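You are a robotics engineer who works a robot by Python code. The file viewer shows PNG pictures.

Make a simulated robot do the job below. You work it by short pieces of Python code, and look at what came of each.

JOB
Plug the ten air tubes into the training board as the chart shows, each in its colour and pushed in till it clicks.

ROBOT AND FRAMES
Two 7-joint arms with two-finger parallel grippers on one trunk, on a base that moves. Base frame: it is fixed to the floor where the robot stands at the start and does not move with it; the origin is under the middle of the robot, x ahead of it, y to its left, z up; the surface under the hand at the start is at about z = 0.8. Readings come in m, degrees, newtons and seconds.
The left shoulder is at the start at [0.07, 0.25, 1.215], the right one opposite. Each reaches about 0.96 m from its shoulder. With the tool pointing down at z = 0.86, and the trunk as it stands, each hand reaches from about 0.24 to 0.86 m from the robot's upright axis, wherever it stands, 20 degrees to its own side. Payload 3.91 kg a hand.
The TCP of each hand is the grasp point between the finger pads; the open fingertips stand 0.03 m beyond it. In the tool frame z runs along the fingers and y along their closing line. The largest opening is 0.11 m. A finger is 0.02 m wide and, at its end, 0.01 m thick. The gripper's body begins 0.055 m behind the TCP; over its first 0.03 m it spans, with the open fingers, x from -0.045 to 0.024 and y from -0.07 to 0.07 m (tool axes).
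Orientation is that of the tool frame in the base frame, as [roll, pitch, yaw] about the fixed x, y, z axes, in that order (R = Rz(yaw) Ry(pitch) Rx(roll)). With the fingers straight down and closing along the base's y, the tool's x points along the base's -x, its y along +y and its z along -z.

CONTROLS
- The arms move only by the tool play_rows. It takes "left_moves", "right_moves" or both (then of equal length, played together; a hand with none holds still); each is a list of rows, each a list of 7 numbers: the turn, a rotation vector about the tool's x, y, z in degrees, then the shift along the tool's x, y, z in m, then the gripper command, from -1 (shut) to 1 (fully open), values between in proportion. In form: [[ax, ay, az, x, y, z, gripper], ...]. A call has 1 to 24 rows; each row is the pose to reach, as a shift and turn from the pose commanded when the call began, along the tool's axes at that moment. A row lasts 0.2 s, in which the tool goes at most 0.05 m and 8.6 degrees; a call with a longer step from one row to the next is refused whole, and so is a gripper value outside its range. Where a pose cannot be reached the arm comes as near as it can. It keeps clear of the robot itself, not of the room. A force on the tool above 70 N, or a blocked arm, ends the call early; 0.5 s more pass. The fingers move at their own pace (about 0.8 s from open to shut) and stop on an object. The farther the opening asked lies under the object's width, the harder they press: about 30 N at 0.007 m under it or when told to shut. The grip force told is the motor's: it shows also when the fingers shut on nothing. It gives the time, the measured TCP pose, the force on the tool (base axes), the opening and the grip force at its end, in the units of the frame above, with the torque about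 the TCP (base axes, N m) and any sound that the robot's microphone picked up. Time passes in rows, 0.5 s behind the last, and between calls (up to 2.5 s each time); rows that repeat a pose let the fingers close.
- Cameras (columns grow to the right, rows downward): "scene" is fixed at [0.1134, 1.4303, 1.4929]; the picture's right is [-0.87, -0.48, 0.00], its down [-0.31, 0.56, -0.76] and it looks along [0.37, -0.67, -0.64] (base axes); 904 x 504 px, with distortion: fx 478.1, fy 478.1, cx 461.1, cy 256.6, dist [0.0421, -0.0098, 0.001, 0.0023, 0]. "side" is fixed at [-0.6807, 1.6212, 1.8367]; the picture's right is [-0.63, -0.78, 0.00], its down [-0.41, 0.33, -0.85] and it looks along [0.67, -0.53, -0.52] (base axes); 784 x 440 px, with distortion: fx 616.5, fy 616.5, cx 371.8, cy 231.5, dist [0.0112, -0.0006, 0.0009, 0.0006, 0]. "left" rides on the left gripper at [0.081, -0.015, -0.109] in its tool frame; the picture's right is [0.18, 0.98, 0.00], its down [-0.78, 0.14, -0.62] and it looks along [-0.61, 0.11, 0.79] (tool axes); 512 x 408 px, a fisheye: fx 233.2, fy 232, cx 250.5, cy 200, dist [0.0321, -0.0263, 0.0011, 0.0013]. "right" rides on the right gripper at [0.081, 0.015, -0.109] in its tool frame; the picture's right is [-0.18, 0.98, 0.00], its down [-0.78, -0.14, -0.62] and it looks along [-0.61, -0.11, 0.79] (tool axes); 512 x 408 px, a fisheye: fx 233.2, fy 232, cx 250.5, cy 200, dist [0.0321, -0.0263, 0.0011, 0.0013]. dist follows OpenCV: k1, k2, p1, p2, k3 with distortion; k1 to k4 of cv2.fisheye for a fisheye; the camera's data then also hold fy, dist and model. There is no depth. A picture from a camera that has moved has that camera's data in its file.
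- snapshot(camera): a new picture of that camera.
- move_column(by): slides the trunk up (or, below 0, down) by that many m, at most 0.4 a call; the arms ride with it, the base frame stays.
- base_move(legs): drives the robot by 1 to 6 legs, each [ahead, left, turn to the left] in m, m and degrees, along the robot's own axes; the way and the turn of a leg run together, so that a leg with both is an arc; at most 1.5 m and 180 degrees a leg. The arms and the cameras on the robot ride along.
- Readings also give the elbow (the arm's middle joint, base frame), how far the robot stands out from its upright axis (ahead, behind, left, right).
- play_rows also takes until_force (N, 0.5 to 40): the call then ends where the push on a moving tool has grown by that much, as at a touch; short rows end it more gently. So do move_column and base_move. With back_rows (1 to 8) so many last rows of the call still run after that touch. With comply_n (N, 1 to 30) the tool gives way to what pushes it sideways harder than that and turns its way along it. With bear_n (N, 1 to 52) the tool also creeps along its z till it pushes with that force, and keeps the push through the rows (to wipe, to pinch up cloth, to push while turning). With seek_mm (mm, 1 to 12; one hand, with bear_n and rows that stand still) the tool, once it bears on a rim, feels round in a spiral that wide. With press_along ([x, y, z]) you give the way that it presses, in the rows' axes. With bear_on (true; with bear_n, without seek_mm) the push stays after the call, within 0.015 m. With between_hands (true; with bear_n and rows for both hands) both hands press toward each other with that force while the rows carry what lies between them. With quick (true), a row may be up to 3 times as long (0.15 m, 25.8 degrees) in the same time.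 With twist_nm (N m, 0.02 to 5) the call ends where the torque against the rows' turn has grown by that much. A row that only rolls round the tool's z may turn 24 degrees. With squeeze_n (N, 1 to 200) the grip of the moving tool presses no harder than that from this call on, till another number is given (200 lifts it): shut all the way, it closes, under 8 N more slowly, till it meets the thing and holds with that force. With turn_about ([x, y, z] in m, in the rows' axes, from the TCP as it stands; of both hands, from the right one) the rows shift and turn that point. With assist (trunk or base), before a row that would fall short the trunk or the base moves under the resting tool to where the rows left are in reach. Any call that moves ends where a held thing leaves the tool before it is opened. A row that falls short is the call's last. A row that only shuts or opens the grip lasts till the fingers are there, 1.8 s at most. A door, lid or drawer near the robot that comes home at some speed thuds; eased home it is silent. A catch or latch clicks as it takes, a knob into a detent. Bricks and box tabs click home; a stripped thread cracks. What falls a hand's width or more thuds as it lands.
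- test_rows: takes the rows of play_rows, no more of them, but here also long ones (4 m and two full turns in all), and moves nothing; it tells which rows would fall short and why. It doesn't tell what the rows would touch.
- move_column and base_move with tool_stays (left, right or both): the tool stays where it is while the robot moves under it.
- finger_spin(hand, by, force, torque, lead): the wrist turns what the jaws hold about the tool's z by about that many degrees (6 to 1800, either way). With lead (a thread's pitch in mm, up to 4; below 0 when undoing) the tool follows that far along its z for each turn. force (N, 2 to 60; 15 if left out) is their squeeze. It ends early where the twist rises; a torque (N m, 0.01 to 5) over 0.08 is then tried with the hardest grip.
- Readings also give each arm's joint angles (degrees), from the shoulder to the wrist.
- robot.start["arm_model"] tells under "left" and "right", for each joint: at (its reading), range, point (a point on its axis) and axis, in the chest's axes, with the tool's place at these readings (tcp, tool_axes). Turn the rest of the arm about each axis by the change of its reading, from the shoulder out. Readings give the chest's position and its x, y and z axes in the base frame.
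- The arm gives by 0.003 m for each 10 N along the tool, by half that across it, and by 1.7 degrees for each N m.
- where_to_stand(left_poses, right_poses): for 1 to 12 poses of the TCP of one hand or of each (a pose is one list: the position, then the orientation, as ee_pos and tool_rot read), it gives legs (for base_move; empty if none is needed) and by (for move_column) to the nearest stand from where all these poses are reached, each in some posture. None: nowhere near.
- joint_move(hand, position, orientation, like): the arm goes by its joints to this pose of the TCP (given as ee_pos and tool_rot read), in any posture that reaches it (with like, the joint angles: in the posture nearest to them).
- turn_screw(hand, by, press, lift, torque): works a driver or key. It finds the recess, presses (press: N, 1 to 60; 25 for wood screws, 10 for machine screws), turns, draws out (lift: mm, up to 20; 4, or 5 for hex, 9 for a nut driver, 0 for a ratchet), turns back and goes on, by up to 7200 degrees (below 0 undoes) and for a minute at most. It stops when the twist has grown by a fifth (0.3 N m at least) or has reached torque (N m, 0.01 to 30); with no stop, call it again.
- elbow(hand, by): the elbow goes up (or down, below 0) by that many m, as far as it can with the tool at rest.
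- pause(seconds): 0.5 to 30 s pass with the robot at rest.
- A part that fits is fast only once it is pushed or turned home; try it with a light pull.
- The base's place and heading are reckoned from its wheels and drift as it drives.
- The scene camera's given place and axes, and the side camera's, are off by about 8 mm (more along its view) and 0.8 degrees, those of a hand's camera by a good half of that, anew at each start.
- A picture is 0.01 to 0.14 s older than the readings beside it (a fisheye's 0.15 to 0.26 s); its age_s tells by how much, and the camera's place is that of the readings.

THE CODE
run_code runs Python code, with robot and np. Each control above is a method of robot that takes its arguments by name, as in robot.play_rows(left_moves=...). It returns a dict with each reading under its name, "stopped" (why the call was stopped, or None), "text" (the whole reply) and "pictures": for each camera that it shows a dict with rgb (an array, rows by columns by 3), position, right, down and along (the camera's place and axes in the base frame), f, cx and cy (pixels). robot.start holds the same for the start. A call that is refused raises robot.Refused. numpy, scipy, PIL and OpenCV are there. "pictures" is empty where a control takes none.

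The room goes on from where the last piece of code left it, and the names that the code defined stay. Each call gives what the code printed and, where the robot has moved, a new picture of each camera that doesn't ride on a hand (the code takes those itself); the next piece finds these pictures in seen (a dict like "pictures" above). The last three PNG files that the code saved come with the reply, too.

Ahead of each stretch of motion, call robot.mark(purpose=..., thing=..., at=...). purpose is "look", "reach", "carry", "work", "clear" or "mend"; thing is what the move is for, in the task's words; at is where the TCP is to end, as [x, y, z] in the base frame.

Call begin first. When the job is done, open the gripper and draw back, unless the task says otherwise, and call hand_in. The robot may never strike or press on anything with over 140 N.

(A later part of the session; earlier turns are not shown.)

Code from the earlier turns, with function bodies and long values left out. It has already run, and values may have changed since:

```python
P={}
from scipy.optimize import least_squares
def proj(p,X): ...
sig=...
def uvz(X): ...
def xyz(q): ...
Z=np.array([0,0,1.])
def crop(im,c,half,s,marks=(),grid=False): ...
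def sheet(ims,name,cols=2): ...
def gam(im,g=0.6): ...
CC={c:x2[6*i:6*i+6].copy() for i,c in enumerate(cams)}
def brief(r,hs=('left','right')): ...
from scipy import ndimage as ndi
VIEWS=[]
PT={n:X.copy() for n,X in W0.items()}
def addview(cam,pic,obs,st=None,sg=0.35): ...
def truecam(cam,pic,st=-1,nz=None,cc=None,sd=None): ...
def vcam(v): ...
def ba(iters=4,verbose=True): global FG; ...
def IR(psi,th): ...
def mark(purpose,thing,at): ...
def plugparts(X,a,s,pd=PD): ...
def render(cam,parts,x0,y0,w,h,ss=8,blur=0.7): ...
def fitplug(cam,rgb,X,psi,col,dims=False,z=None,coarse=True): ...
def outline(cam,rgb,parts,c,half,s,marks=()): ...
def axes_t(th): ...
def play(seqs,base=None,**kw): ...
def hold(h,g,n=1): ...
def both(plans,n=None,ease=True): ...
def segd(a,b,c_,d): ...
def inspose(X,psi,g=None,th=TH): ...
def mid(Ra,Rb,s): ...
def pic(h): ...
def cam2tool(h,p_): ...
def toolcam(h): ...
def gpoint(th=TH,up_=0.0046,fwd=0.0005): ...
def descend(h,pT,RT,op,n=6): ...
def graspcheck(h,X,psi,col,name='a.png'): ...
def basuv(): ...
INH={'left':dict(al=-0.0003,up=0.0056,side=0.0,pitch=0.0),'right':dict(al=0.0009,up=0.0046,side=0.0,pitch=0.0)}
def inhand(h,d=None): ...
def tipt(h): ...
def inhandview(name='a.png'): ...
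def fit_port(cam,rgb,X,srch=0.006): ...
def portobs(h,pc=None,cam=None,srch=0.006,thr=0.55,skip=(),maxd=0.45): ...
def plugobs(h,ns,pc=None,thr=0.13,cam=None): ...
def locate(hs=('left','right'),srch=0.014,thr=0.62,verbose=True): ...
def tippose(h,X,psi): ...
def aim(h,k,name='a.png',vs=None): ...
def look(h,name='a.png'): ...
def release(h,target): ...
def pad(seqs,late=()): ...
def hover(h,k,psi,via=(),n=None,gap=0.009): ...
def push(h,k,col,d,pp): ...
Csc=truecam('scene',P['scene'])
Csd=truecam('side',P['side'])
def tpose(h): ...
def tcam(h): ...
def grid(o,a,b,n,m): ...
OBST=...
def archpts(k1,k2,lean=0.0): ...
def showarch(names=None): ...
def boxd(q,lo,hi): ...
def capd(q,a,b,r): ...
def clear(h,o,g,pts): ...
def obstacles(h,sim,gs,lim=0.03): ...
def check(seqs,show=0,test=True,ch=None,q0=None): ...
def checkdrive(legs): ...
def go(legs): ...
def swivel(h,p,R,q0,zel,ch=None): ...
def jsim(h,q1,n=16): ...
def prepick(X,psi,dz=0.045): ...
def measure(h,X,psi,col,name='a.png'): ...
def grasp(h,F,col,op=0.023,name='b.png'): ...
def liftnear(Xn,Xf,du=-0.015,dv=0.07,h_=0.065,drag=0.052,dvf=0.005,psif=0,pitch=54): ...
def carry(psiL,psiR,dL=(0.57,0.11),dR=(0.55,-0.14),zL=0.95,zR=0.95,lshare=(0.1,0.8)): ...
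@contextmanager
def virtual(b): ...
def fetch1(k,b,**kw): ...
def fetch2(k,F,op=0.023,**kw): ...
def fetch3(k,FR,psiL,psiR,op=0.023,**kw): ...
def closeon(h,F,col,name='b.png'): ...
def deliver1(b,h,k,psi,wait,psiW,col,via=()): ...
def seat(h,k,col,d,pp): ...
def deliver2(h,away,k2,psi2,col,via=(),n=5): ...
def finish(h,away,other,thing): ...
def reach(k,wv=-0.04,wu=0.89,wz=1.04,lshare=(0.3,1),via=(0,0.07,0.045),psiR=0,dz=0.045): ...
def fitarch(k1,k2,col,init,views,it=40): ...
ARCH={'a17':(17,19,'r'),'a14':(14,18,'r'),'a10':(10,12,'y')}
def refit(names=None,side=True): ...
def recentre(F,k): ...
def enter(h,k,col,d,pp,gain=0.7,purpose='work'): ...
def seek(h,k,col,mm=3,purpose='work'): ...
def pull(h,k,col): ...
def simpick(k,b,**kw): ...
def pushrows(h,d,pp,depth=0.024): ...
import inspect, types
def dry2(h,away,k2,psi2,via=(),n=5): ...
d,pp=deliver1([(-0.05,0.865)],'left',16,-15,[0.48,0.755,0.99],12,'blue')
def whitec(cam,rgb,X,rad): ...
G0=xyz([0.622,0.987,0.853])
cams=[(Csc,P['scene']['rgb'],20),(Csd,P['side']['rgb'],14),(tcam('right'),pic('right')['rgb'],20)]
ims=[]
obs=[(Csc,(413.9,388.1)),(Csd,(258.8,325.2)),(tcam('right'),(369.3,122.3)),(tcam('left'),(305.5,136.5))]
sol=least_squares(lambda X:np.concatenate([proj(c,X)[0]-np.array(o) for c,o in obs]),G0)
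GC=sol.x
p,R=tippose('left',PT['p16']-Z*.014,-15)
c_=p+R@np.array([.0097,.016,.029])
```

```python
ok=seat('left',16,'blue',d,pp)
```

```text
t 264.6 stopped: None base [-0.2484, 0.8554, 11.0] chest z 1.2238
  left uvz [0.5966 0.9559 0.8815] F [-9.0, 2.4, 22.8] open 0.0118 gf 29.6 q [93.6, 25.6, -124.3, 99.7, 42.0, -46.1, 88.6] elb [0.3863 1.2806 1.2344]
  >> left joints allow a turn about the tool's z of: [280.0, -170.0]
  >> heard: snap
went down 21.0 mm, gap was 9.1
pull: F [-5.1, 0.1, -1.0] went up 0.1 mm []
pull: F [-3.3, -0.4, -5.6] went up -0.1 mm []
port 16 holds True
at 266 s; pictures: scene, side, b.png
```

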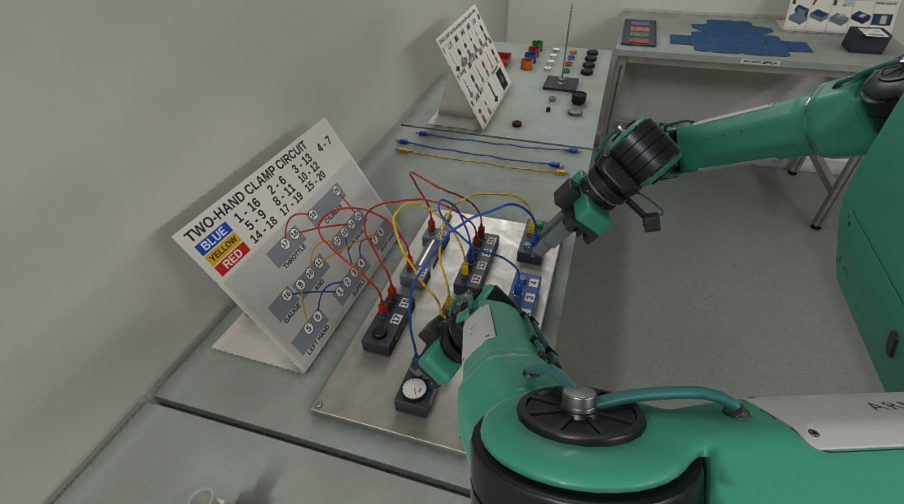

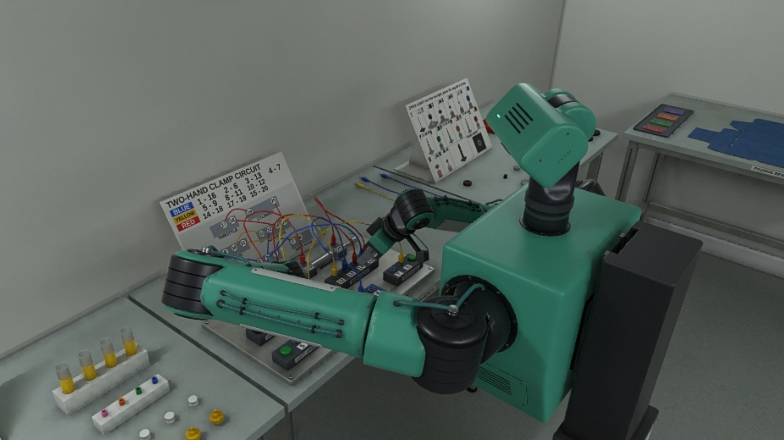

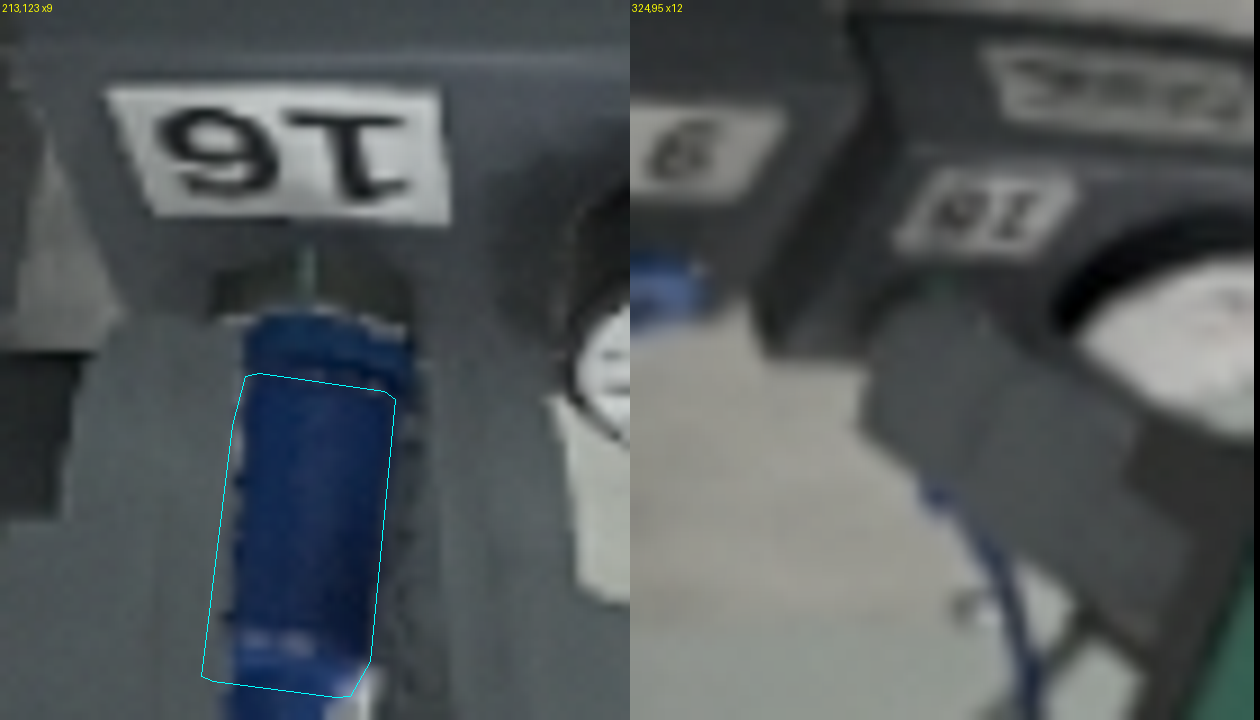

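```python
ub,vb=basuv();OPEN=0.018
d,pp=deliver2('left',(xyz([ub+0.45,vb+0.14,1.12]),IR(-5,0)),1,8,'blue',n=6);OPEN=0.022
```

```text
left rows 11 ik True margin 21 end q [ 118   41 -107  123  109  -80   72] elb [0.3  1.36 1.37] near: ['blocks:fing 6mm@0']
right rows 11 ik True margin 13 end q [ 46  27 -69 118  21 -91  66] elb [0.29 0.44 0.97] near: ['blocks:fing 29mm@10']
arm gap 0.200@7; plug dist max 0.301 end 0.301; every row is in reach
t 268.4 stopped: None base [-0.2483, 0.8553, 10.9] chest z 1.2219
  left uvz [0.3921 1.0177 1.1218] F [0.2, -0.2, 0.2] open 0.0177 gf 0.1 q [124.9, 39.0, -114.1, 123.9, 111.3, -75.2, 71.5] elb [0.2913 1.3641 1.3988]
  right uvz [0.4772 0.8226 0.9015] F [0.1, -0.2, -0.6] open 0.012 gf 29.7 q [42.3, 25.9, -65.1, 118.1, 18.0, -91.9, 61.7] elb [0.2527 0.4695 0.9556]
  >> left joints allow a turn about the tool's z of: [250.0, -120.0]
  >> right joints allow a turn about the tool's z of: [150.0, -300.0]
Traceback (most recent call last):
  File "code54", line 12, in deliver2
    return aim(OTH[h],k2)
  File "code32", line 6, in aim
    vs=vs or locate([h,OTH[h]],srch=0.005)
             ~~~~~~^^^^^^^^^^^^^^^^^^^^^^^
  File "code31", line 7, in locate
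    ba(2,False)
    ~~^^^^^^^^^
  File "code14", line 38, in ba
    ns=list(v['obs']);ci=cams.index(v['cam'])
                         ~~~~~~~~~~^^^^^^^^^^
ValueError: 'scene' is not in list
at 268 s; pictures: scene, side
```

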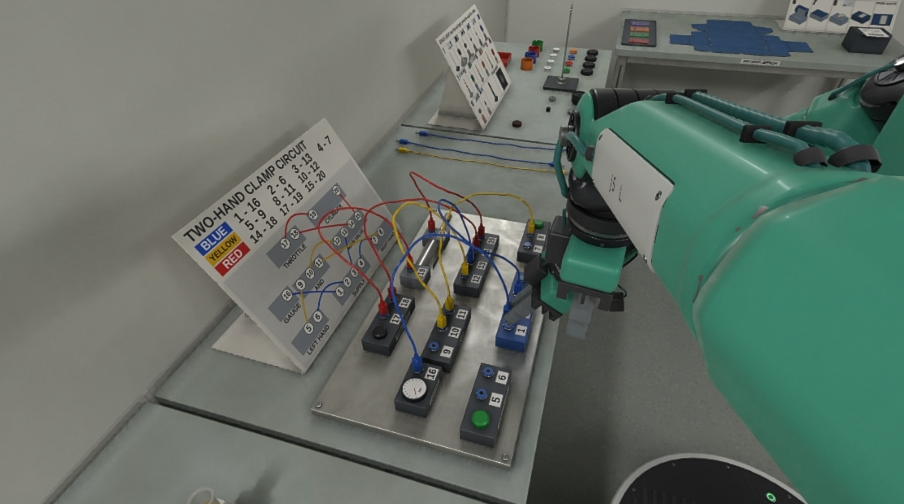

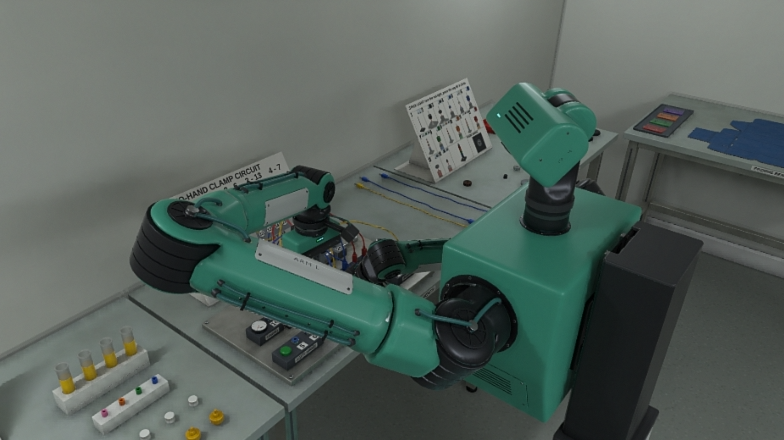

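```python
OPEN=0.022
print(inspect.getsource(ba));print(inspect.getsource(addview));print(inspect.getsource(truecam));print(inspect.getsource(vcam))
import dis
used=set()
def gl(code):
    for ins in dis.get_instructions(code):
        if ins.opname=='LOAD_GLOBAL':used.add(ins.argval)
    for c in code.co_consts:
        if hasattr(c,'co_code'):gl(c)
for n_,v_ in list(globals().items()):
    if isinstance(v_,types.FunctionType) and v_.__code__.co_filename.startswith('code') and n_ not in('gl','res','res2','add','f'):gl(v_.__code__)
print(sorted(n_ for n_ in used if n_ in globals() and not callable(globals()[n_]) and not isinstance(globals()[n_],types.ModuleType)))
```

```text
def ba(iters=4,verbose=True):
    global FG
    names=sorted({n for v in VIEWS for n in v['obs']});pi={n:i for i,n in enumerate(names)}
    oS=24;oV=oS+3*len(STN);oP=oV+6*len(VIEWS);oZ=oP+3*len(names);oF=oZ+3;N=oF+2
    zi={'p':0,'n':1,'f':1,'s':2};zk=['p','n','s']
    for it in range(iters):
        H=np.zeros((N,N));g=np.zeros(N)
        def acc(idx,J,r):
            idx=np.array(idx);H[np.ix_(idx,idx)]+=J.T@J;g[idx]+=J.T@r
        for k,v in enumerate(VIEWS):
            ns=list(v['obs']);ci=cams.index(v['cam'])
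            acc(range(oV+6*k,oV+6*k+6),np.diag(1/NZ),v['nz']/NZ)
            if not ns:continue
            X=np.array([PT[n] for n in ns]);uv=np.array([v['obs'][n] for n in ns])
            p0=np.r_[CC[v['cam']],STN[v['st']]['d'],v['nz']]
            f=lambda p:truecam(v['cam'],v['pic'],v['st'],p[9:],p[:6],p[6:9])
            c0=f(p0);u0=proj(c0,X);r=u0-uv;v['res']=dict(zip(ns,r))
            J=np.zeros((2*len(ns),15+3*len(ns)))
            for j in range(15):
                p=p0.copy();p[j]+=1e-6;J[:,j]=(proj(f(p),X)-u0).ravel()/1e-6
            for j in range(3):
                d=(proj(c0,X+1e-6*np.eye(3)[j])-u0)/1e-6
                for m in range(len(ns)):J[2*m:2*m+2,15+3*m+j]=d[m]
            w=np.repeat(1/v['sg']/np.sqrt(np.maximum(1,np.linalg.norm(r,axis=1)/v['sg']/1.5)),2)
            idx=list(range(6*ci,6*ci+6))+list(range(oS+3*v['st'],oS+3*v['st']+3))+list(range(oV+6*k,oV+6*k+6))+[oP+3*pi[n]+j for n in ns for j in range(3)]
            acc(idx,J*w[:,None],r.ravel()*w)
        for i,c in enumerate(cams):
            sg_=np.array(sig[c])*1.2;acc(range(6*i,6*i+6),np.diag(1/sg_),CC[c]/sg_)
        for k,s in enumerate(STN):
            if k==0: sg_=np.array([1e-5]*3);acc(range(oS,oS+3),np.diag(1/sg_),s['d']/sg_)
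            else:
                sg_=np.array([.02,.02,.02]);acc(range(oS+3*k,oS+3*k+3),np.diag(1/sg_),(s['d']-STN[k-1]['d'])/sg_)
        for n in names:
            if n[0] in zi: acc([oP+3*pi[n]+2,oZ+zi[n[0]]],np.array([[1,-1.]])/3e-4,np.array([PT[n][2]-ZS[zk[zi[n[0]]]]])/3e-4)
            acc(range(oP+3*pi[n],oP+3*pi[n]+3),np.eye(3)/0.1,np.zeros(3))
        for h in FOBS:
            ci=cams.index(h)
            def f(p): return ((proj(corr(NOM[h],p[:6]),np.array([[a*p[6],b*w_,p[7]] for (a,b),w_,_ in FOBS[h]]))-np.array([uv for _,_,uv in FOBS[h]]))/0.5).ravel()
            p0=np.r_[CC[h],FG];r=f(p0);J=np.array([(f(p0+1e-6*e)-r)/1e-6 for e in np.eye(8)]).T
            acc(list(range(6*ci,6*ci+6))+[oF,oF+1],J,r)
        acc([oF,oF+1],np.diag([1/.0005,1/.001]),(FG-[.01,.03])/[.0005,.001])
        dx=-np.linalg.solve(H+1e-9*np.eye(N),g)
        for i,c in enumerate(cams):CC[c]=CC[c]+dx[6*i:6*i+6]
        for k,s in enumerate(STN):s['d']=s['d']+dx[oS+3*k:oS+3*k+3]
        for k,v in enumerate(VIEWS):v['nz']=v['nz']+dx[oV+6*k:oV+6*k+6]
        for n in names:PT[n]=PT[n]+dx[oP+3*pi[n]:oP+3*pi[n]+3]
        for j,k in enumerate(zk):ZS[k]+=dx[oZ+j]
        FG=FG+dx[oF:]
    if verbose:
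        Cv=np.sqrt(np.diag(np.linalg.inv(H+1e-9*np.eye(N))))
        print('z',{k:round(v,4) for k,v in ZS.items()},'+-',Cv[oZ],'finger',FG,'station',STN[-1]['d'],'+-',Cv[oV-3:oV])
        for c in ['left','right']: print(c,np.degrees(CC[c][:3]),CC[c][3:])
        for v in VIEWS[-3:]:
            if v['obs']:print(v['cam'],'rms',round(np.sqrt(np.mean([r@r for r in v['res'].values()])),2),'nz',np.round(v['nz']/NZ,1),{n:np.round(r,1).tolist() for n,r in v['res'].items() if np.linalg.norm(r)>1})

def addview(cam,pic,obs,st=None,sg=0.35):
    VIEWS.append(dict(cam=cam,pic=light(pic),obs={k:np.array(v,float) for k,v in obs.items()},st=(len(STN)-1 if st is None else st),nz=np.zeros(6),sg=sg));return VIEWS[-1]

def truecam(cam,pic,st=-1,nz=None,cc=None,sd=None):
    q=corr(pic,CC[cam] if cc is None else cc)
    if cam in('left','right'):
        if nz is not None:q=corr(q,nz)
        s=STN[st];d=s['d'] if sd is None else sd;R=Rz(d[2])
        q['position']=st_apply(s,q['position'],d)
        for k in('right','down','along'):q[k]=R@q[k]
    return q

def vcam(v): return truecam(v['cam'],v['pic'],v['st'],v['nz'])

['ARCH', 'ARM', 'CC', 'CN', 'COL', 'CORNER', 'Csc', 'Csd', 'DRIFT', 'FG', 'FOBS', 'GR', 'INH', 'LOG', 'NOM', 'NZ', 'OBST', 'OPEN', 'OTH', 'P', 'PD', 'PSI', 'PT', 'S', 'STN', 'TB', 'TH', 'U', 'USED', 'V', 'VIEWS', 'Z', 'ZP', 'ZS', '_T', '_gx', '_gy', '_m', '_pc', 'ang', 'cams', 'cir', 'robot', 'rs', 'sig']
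at 268 s; pictures: none, as the robot has not moved
```

```python
cams=list(CC.keys());print(cams,sig.keys())
while 'res' not in VIEWS[-1]:print('drop',VIEWS.pop()['cam'])
d,pp=aim('right',1)
```

```text
['scene', 'side', 'left', 'right'] dict_keys(['scene', 'side', 'left', 'right'])
drop left
drop right
right ports ['p1', 'p2', 'p4', 'p5', 'p6'] bad [] rms 0.14 nz [ 0.1  0.3  0.2  1.  -0.5  0.8]
left ports ['p5', 'p6'] bad [] rms 0.15 nz [-0.9 -0.4 -0.3 -0.4  0.8  0.1]
station [ 0.0123 -0.0226  0.0242] z {'p': 0.852, 'n': 0.8067, 's': 0.8185}
port-tip uvz mm [-2.7 -2.2 -8.7] axis [ 0.31 -0.19]
at 268 s; pictures: a.png
```

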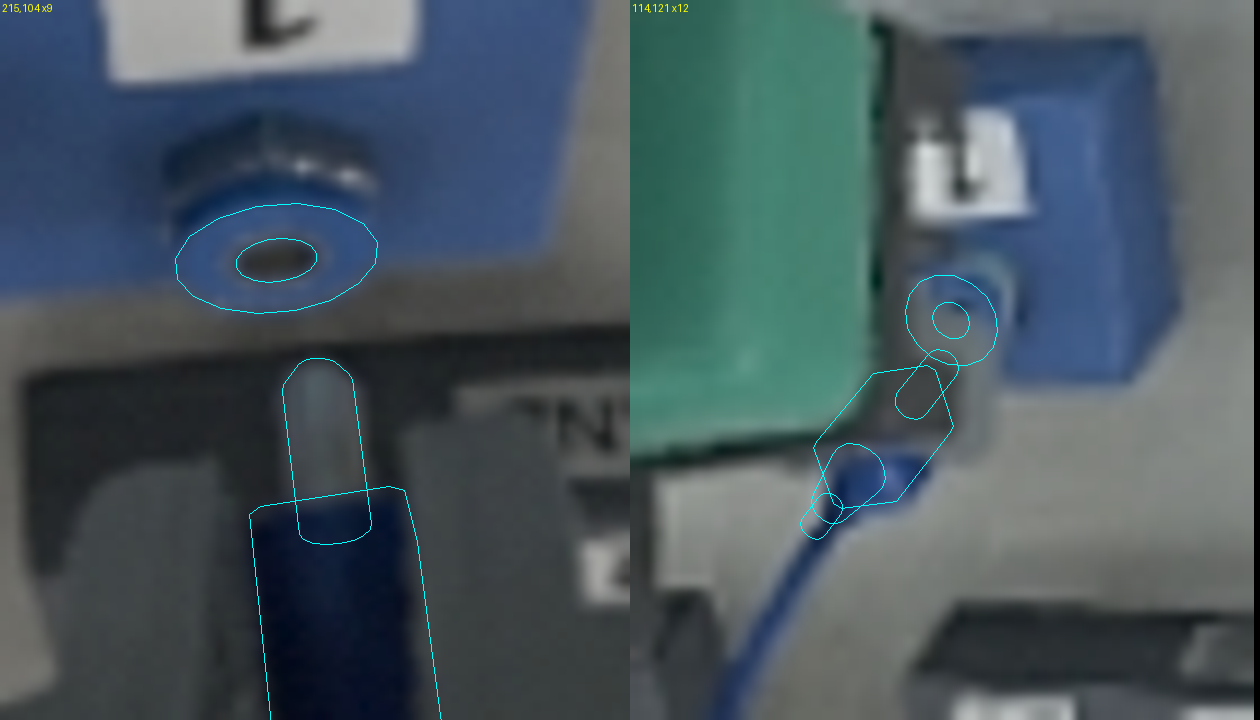

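```python
du=uvz(d);d2=xyz([du[0]*1.05,du[1]*1.25,du[2]])
ok=seat('right',1,'blue',d2,pp)
```

```text
t 270.4 stopped: None base [-0.2483, 0.8553, 10.9] chest z 1.2197
  right uvz [0.4715 0.8201 0.879 ] F [-3.6, 0.2, 24.7] open 0.012 gf 30.0 q [40.7, 27.0, -66.5, 117.2, 16.2, -88.6, 62.8] elb [0.2424 0.4654 0.9501]
  >> right joints allow a turn about the tool's z of: [160.0, -300.0]
  >> heard: snap
went down 22.5 mm, gap was 8.7
pull: F [-4.7, 2.9, -5.8] went up 1.4 mm []
port 1 holds True
at 271 s; pictures: scene, side, b.png
```

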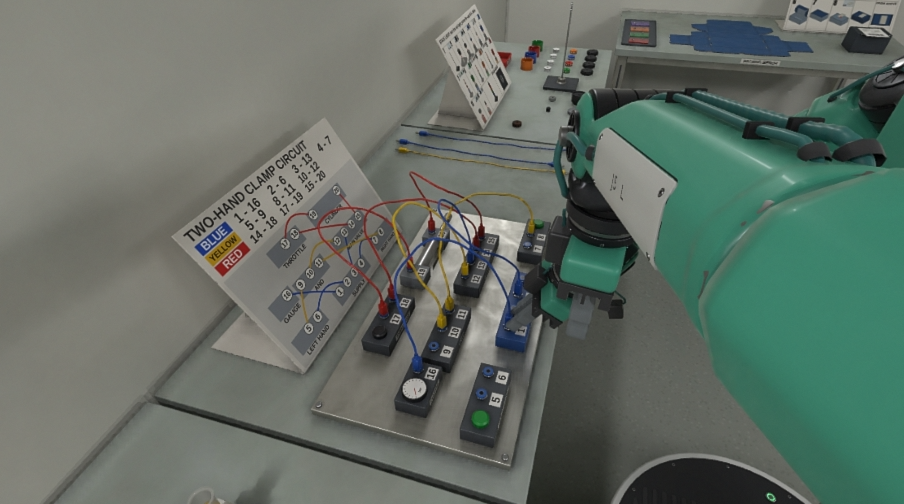

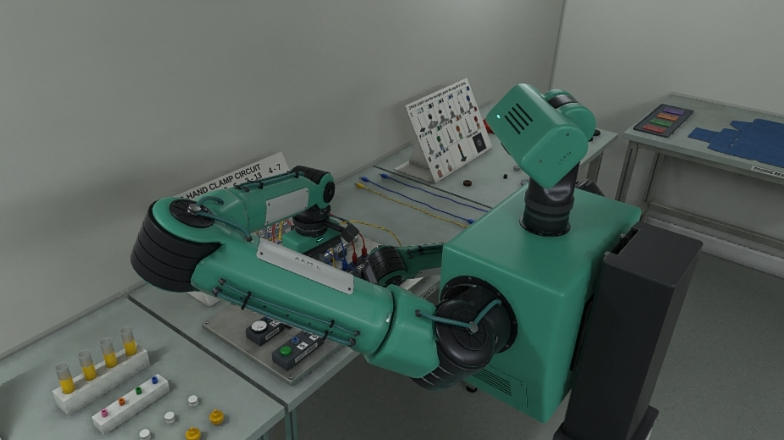

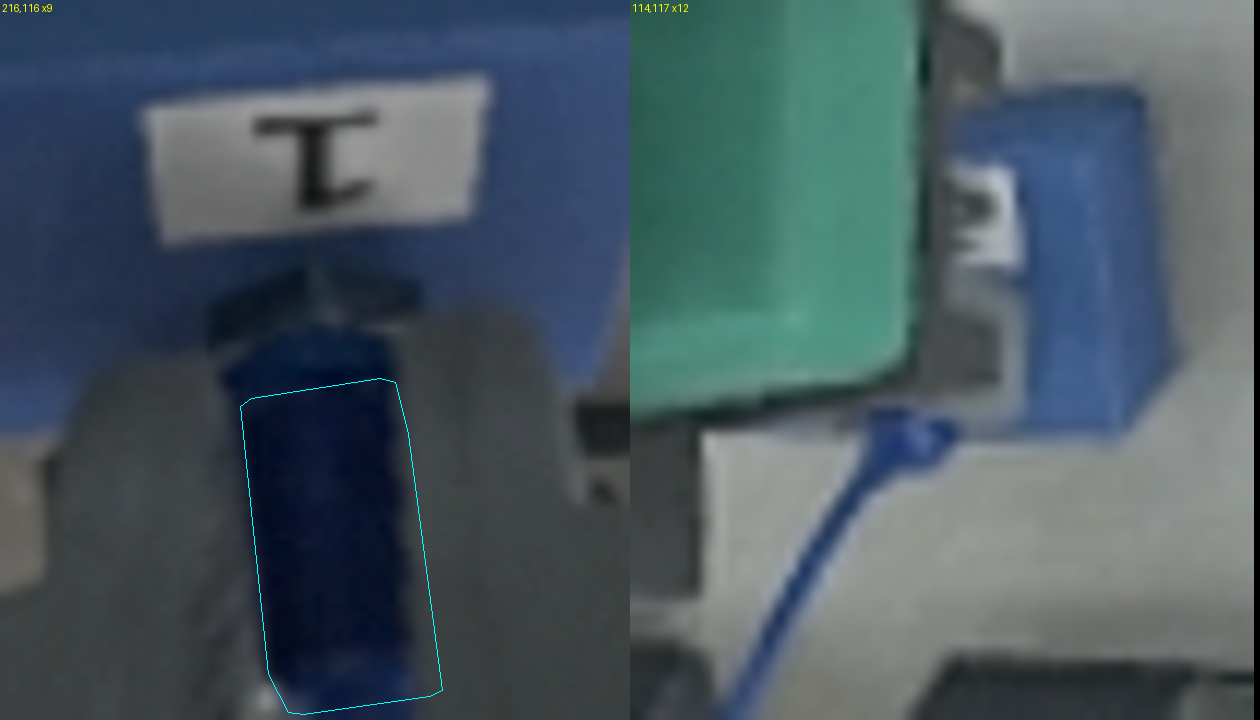

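```python
ub,vb=basuv()
s1=release('right',inspose(xyz([0.475,vb-0.17,1.02]),15))
if check({'right':s1}):
    mark('clear','blue air tube in ports 1 and 16',s1[-1][0]);r=play({'right':s1});brief(r,['right'])
    OBST['a1']=archpts(1,16,30);ARCH['a1']=(1,16,'b');refit(['a1'],side=False)
    for b in[(0.115,0.22)]:
        simpick(4,b,wv=-0.04,via=(0,0.05,0.05),wz=1.06,wu=0.89);print()
```

```text
right rows 9 ik True margin 10 end q [ 51  46 -51 134  45 -94  54] elb [0.25 0.33 1.05] near: ['blocks:fing 5mm@0', 'a3:body 27mm@0']
arm gap 0.231@2; plug dist max 0.327 end 0.327; every row is in reach
t 273.7 stopped: None base [-0.2483, 0.8554, 10.9] chest z 1.2224
  right uvz [0.4425 0.6999 1.0414] F [0.9, 0.8, 0.5] open 0.0219 gf 0.2 q [48.6, 45.2, -48.8, 135.8, 43.1, -95.4, 52.9] elb [0.2249 0.3576 1.0386]
  >> right joints allow a turn about the tool's z of: [150.0, -270.0]
a1 [[0.512, 0.809, 0.925], [0.561, 0.803, 0.993], [0.631, 0.83, 1.025], [0.663, 0.897, 0.992], [0.634, 0.937, 0.925]]
(0.115, 0.22)
drive left near: []
drive right near: []
left rows 22 ik True margin 21 end q [  76   11 -107   84  130  -87   66] elb [0.57 0.52 1.12] near: []
right rows 22 ik True margin 10 end q [  92   23 -101   88   38  -64  -97] elb [ 0.56 -0.17  1.23] near: []
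arm gap 0.157@16; plug dist max 0.460 end 0.460; every row is in reach
at grasp [0.56 0.51 1.09] []
at 274 s; pictures: scene, side, arch.png
```

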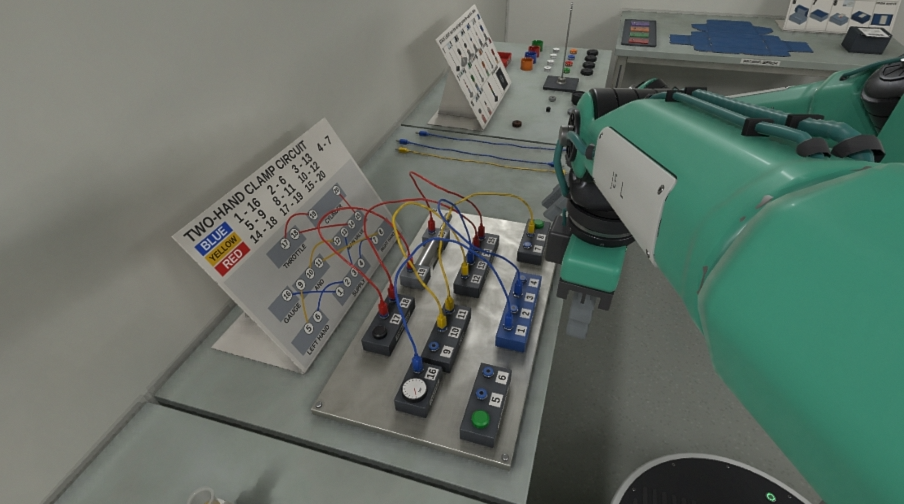

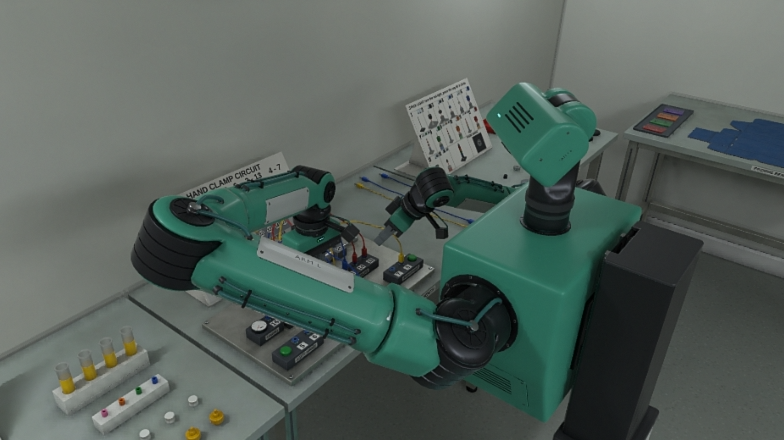

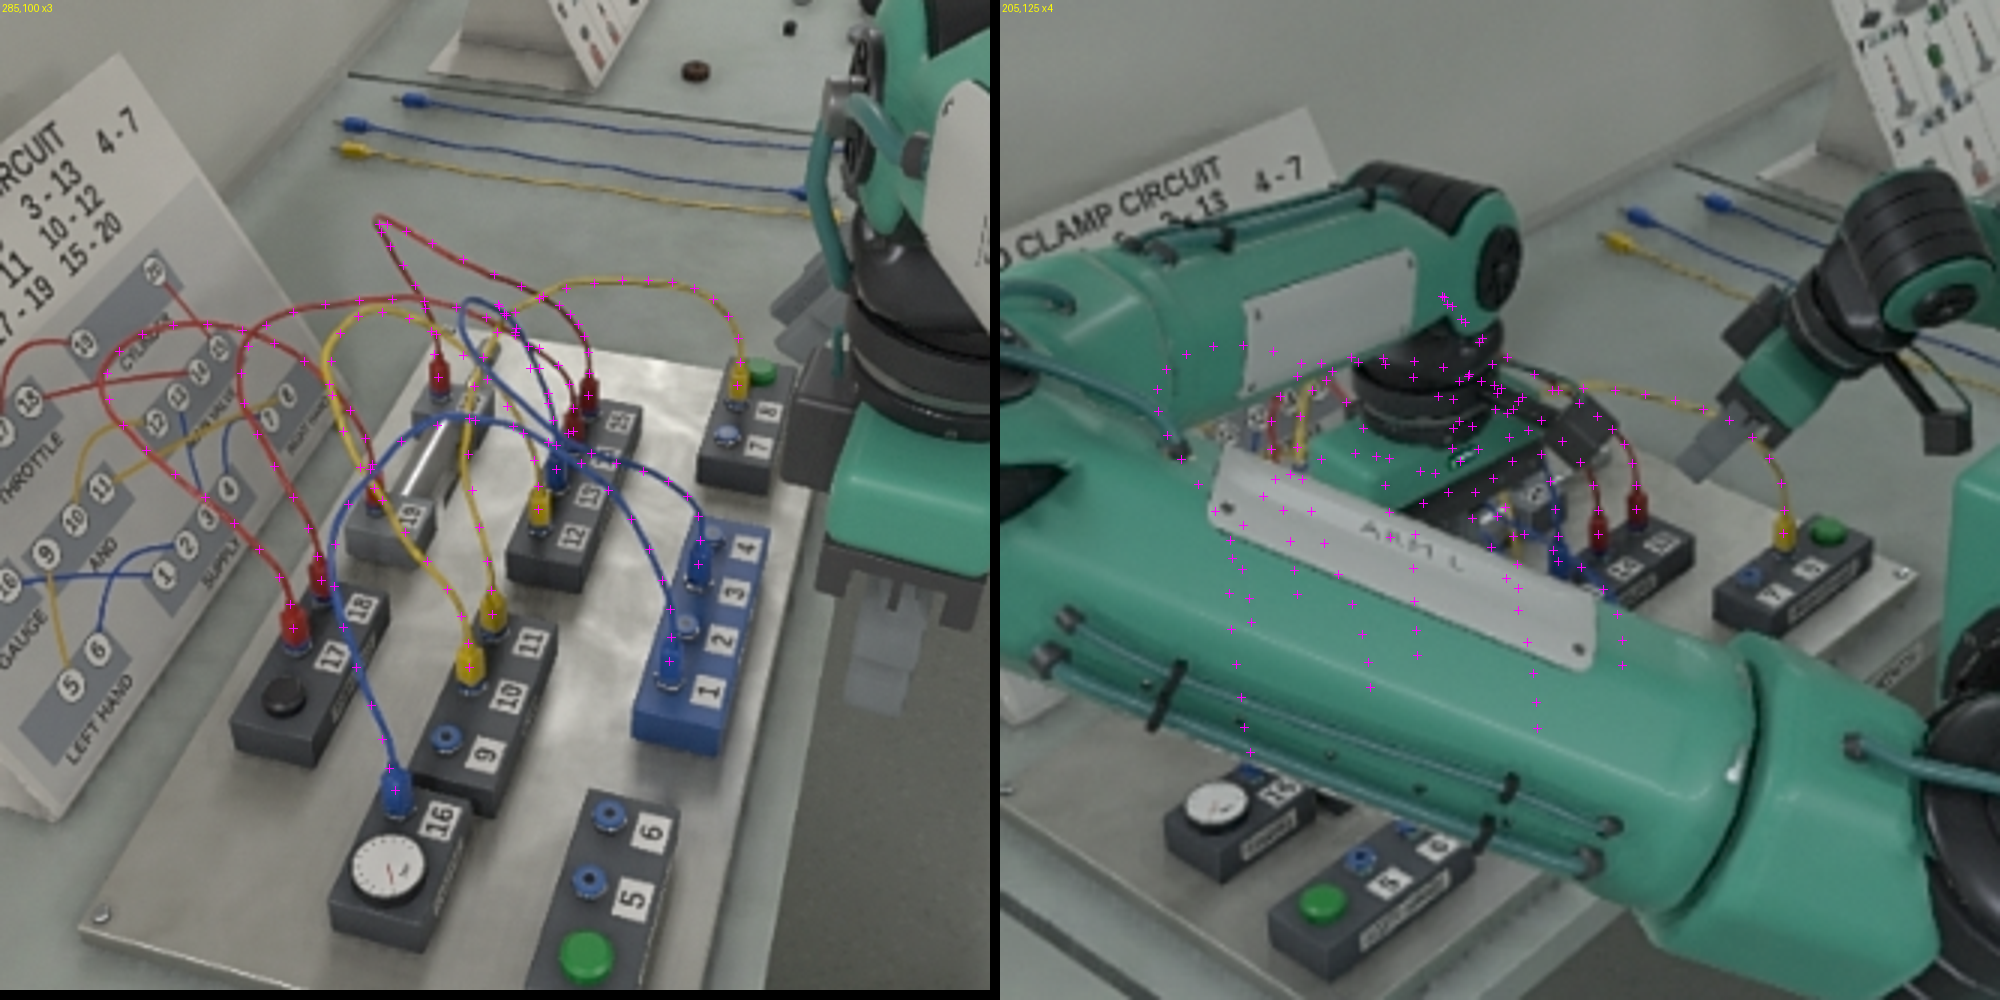

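```python
F=fetch1(4,[(0.115,0.22)],wv=-0.035,wu=0.89,wz=1.06,via=(0,0.05,0.05),psiR=0)
if F:
    recentre(F,4);refit(['a1'],side=True)
```

```text
base [0.121 0.218] hdg 10.2 stopped None
left rows 22 ik True margin 21 end q [  76   12 -107   85  130  -86   67] elb [0.58 0.52 1.12] near: []
right rows 22 ik True margin 10 end q [  93   22 -101   88   38  -64  -97] elb [ 0.56 -0.17  1.24] near: []
arm gap 0.155@15; plug dist max 0.460 end 0.460; every row is in reach
t 282.9 stopped: None base [0.0483, 0.2361, 10.2] chest z 1.2221
  left uvz [0.4853 0.1818 0.873 ] F [-0.6, 0.5, -0.4] open 0.0401 gf 0.2 q [83.0, 9.1, -117.2, 86.0, 138.4, -80.0, 61.5] elb [0.5725 0.4986 1.1627]
  right uvz [0.8653 0.1382 1.0613] F [0.1, 0.6, -0.1] open 0.039 gf 0.1 q [91.3, 22.3, -98.7, 89.2, 36.8, -65.8, -97.6] elb [ 0.5297 -0.1792  1.2273]
  >> left joints allow a turn about the tool's z of: [250.0, -130.0]
  >> right joints allow a turn about the tool's z of: [300.0, -110.0]
plug [0.4987 0.1896 0.8062] moved [8.3 2.1] psi 179.7 rms 0.10
a1 [[0.513, 0.809, 0.926], [0.563, 0.802, 0.994], [0.63, 0.833, 1.028], [0.661, 0.901, 0.996], [0.634, 0.938, 0.925]]
at 283 s; pictures: scene, side, a.png, arch.png
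```

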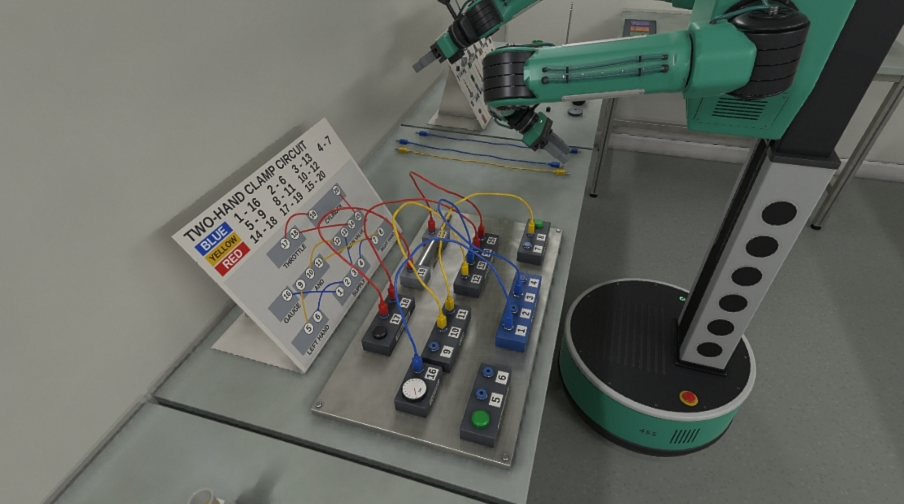

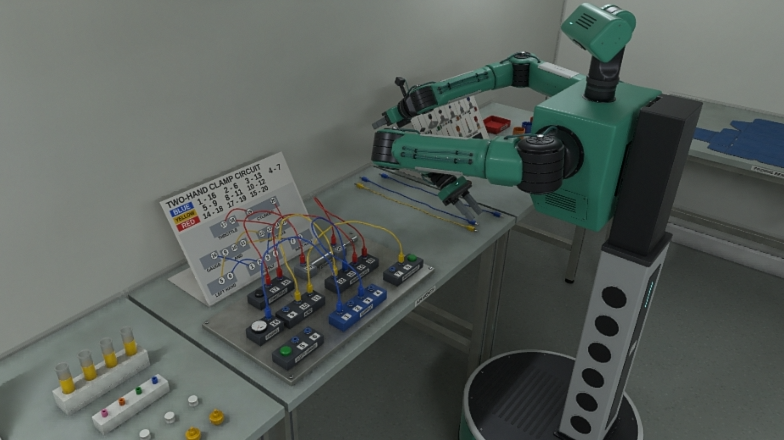

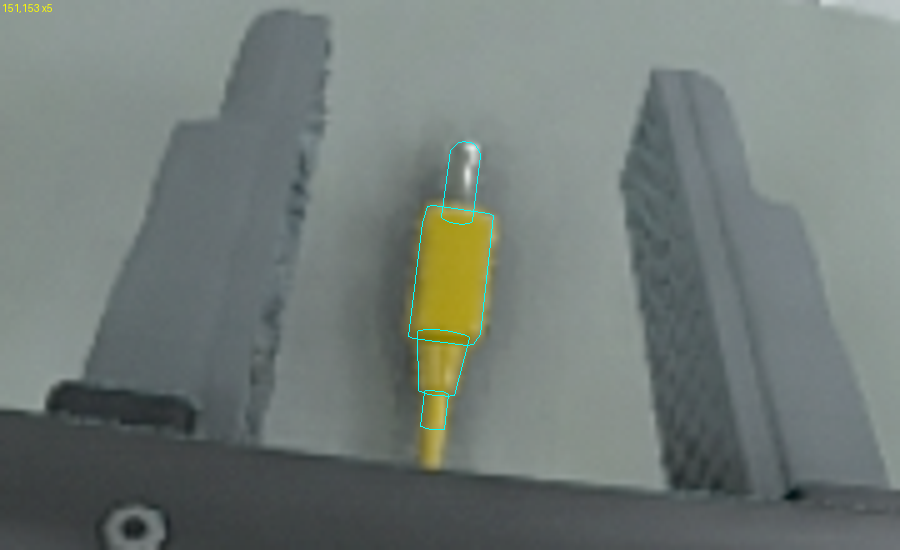

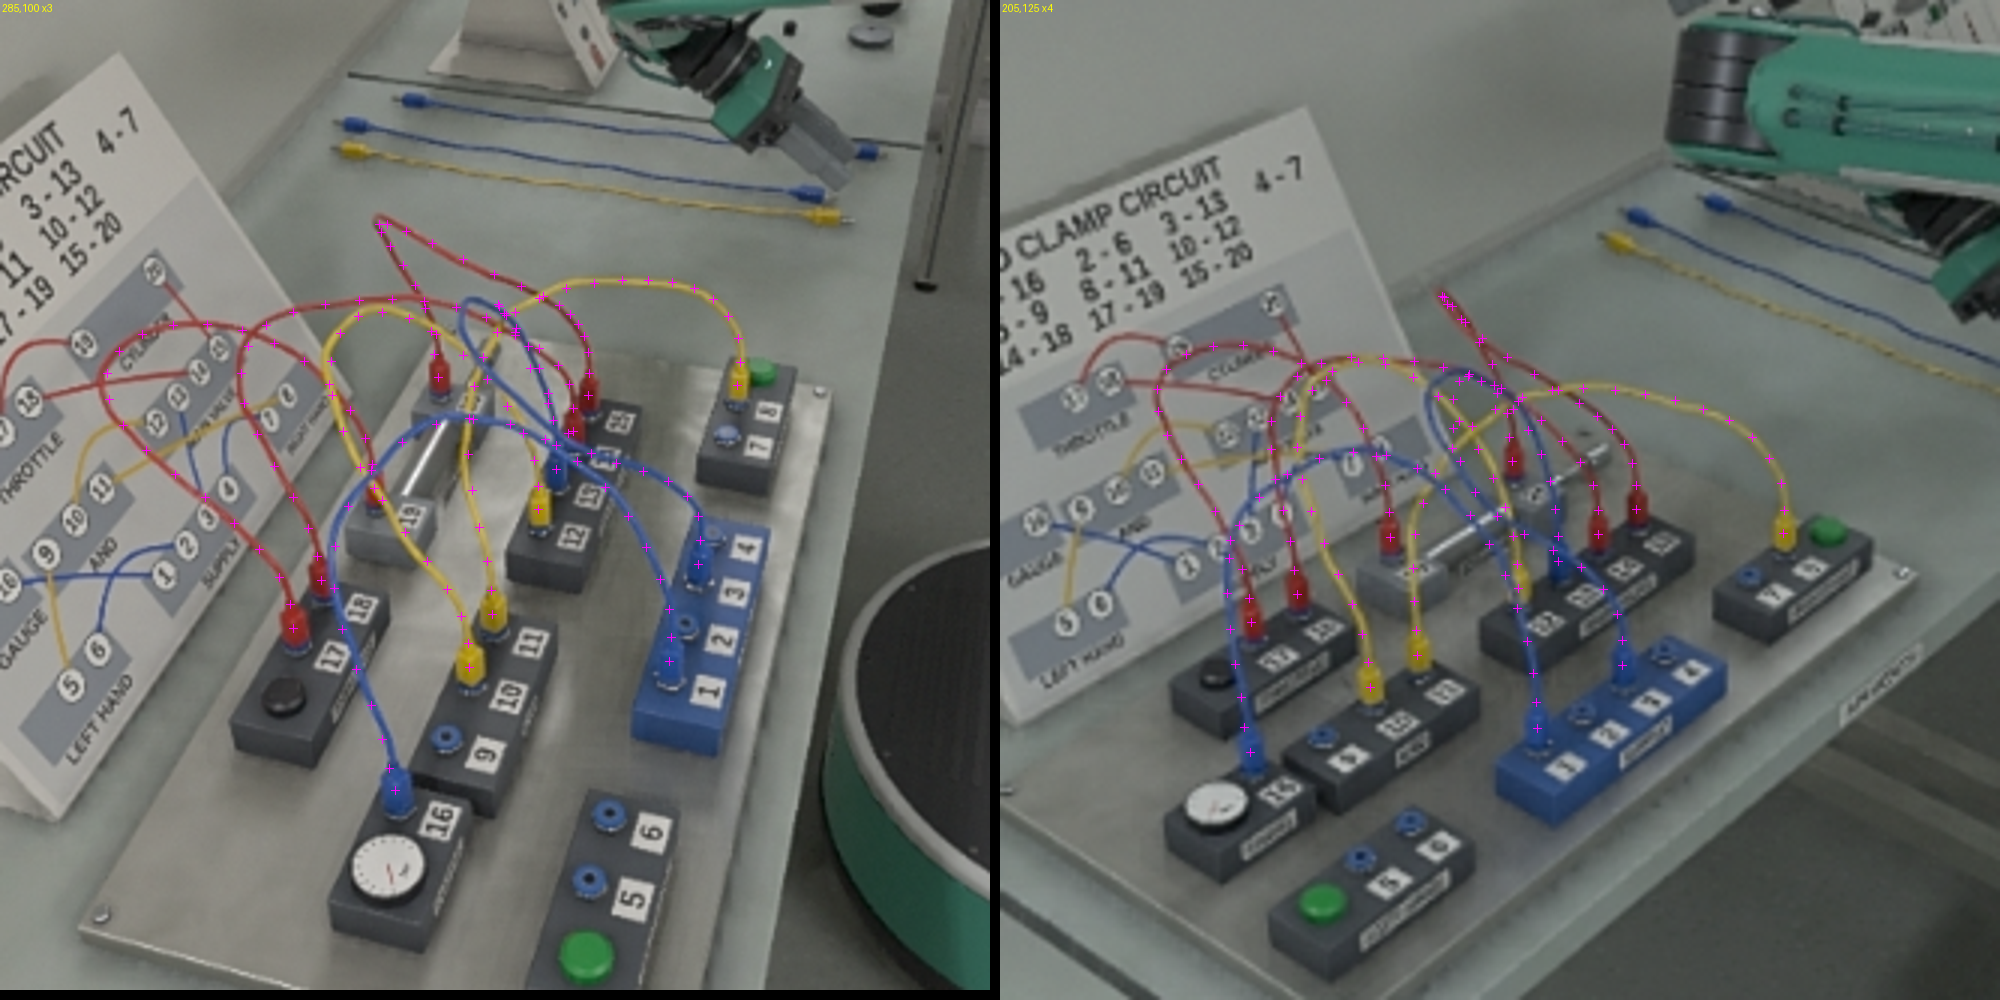

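```python
FR=fetch2(4,F,op=0.022,dv=0.06,psif=-6,drag=0.053,dvf=0.003)
```

```text
left along -0.3 side 0.8 up 5.2 dpsi 0.5 rms 0.12 pitch -0.28 F [0.5, -0.4, 1.2] stopped None
closed: opening 0.012 grip 30.4 F [-0.8, -2.2, 3.8]
left rows 9 ik True margin 17 end q [ 101   15 -125  127   78  -58  105] elb [0.57 0.54 1.29] near: []
right rows 9 ik True margin 33 end q [  74   10 -102   71   21  -63  -86] elb [ 0.56 -0.1   1.11] near: []
arm gap 0.179@4; plug dist max 0.468 end 0.432; every row is in reach
t 287.5 stopped: None base [0.0483, 0.2361, 10.2] chest z 1.2217
  left uvz [0.455  0.2463 0.9001] F [0.1, 0.1, -0.1] open 0.012 gf 30.1 q [107.0, 10.7, -129.7, 128.0, 80.4, -51.5, 107.3] elb [0.5591 0.5103 1.325 ]
  right uvz [0.8688 0.1791 0.8776] F [0.0, 0.6, 0.1] open 0.0438 gf 0.0 q [75.9, 10.8, -104.1, 72.9, 22.0, -63.2, -84.1] elb [ 0.5411 -0.1047  1.1194]
  >> left joints allow a turn about the tool's z of: [280.0, -70.0]
  >> right joints allow a turn about the tool's z of: [260.0, -110.0]
plug [0.9015 0.1895 0.8062] moved [-1.5  0.2] psi -8.1 rms 0.09
at 287 s; pictures: scene, side, b.png, c.png, a.png
```

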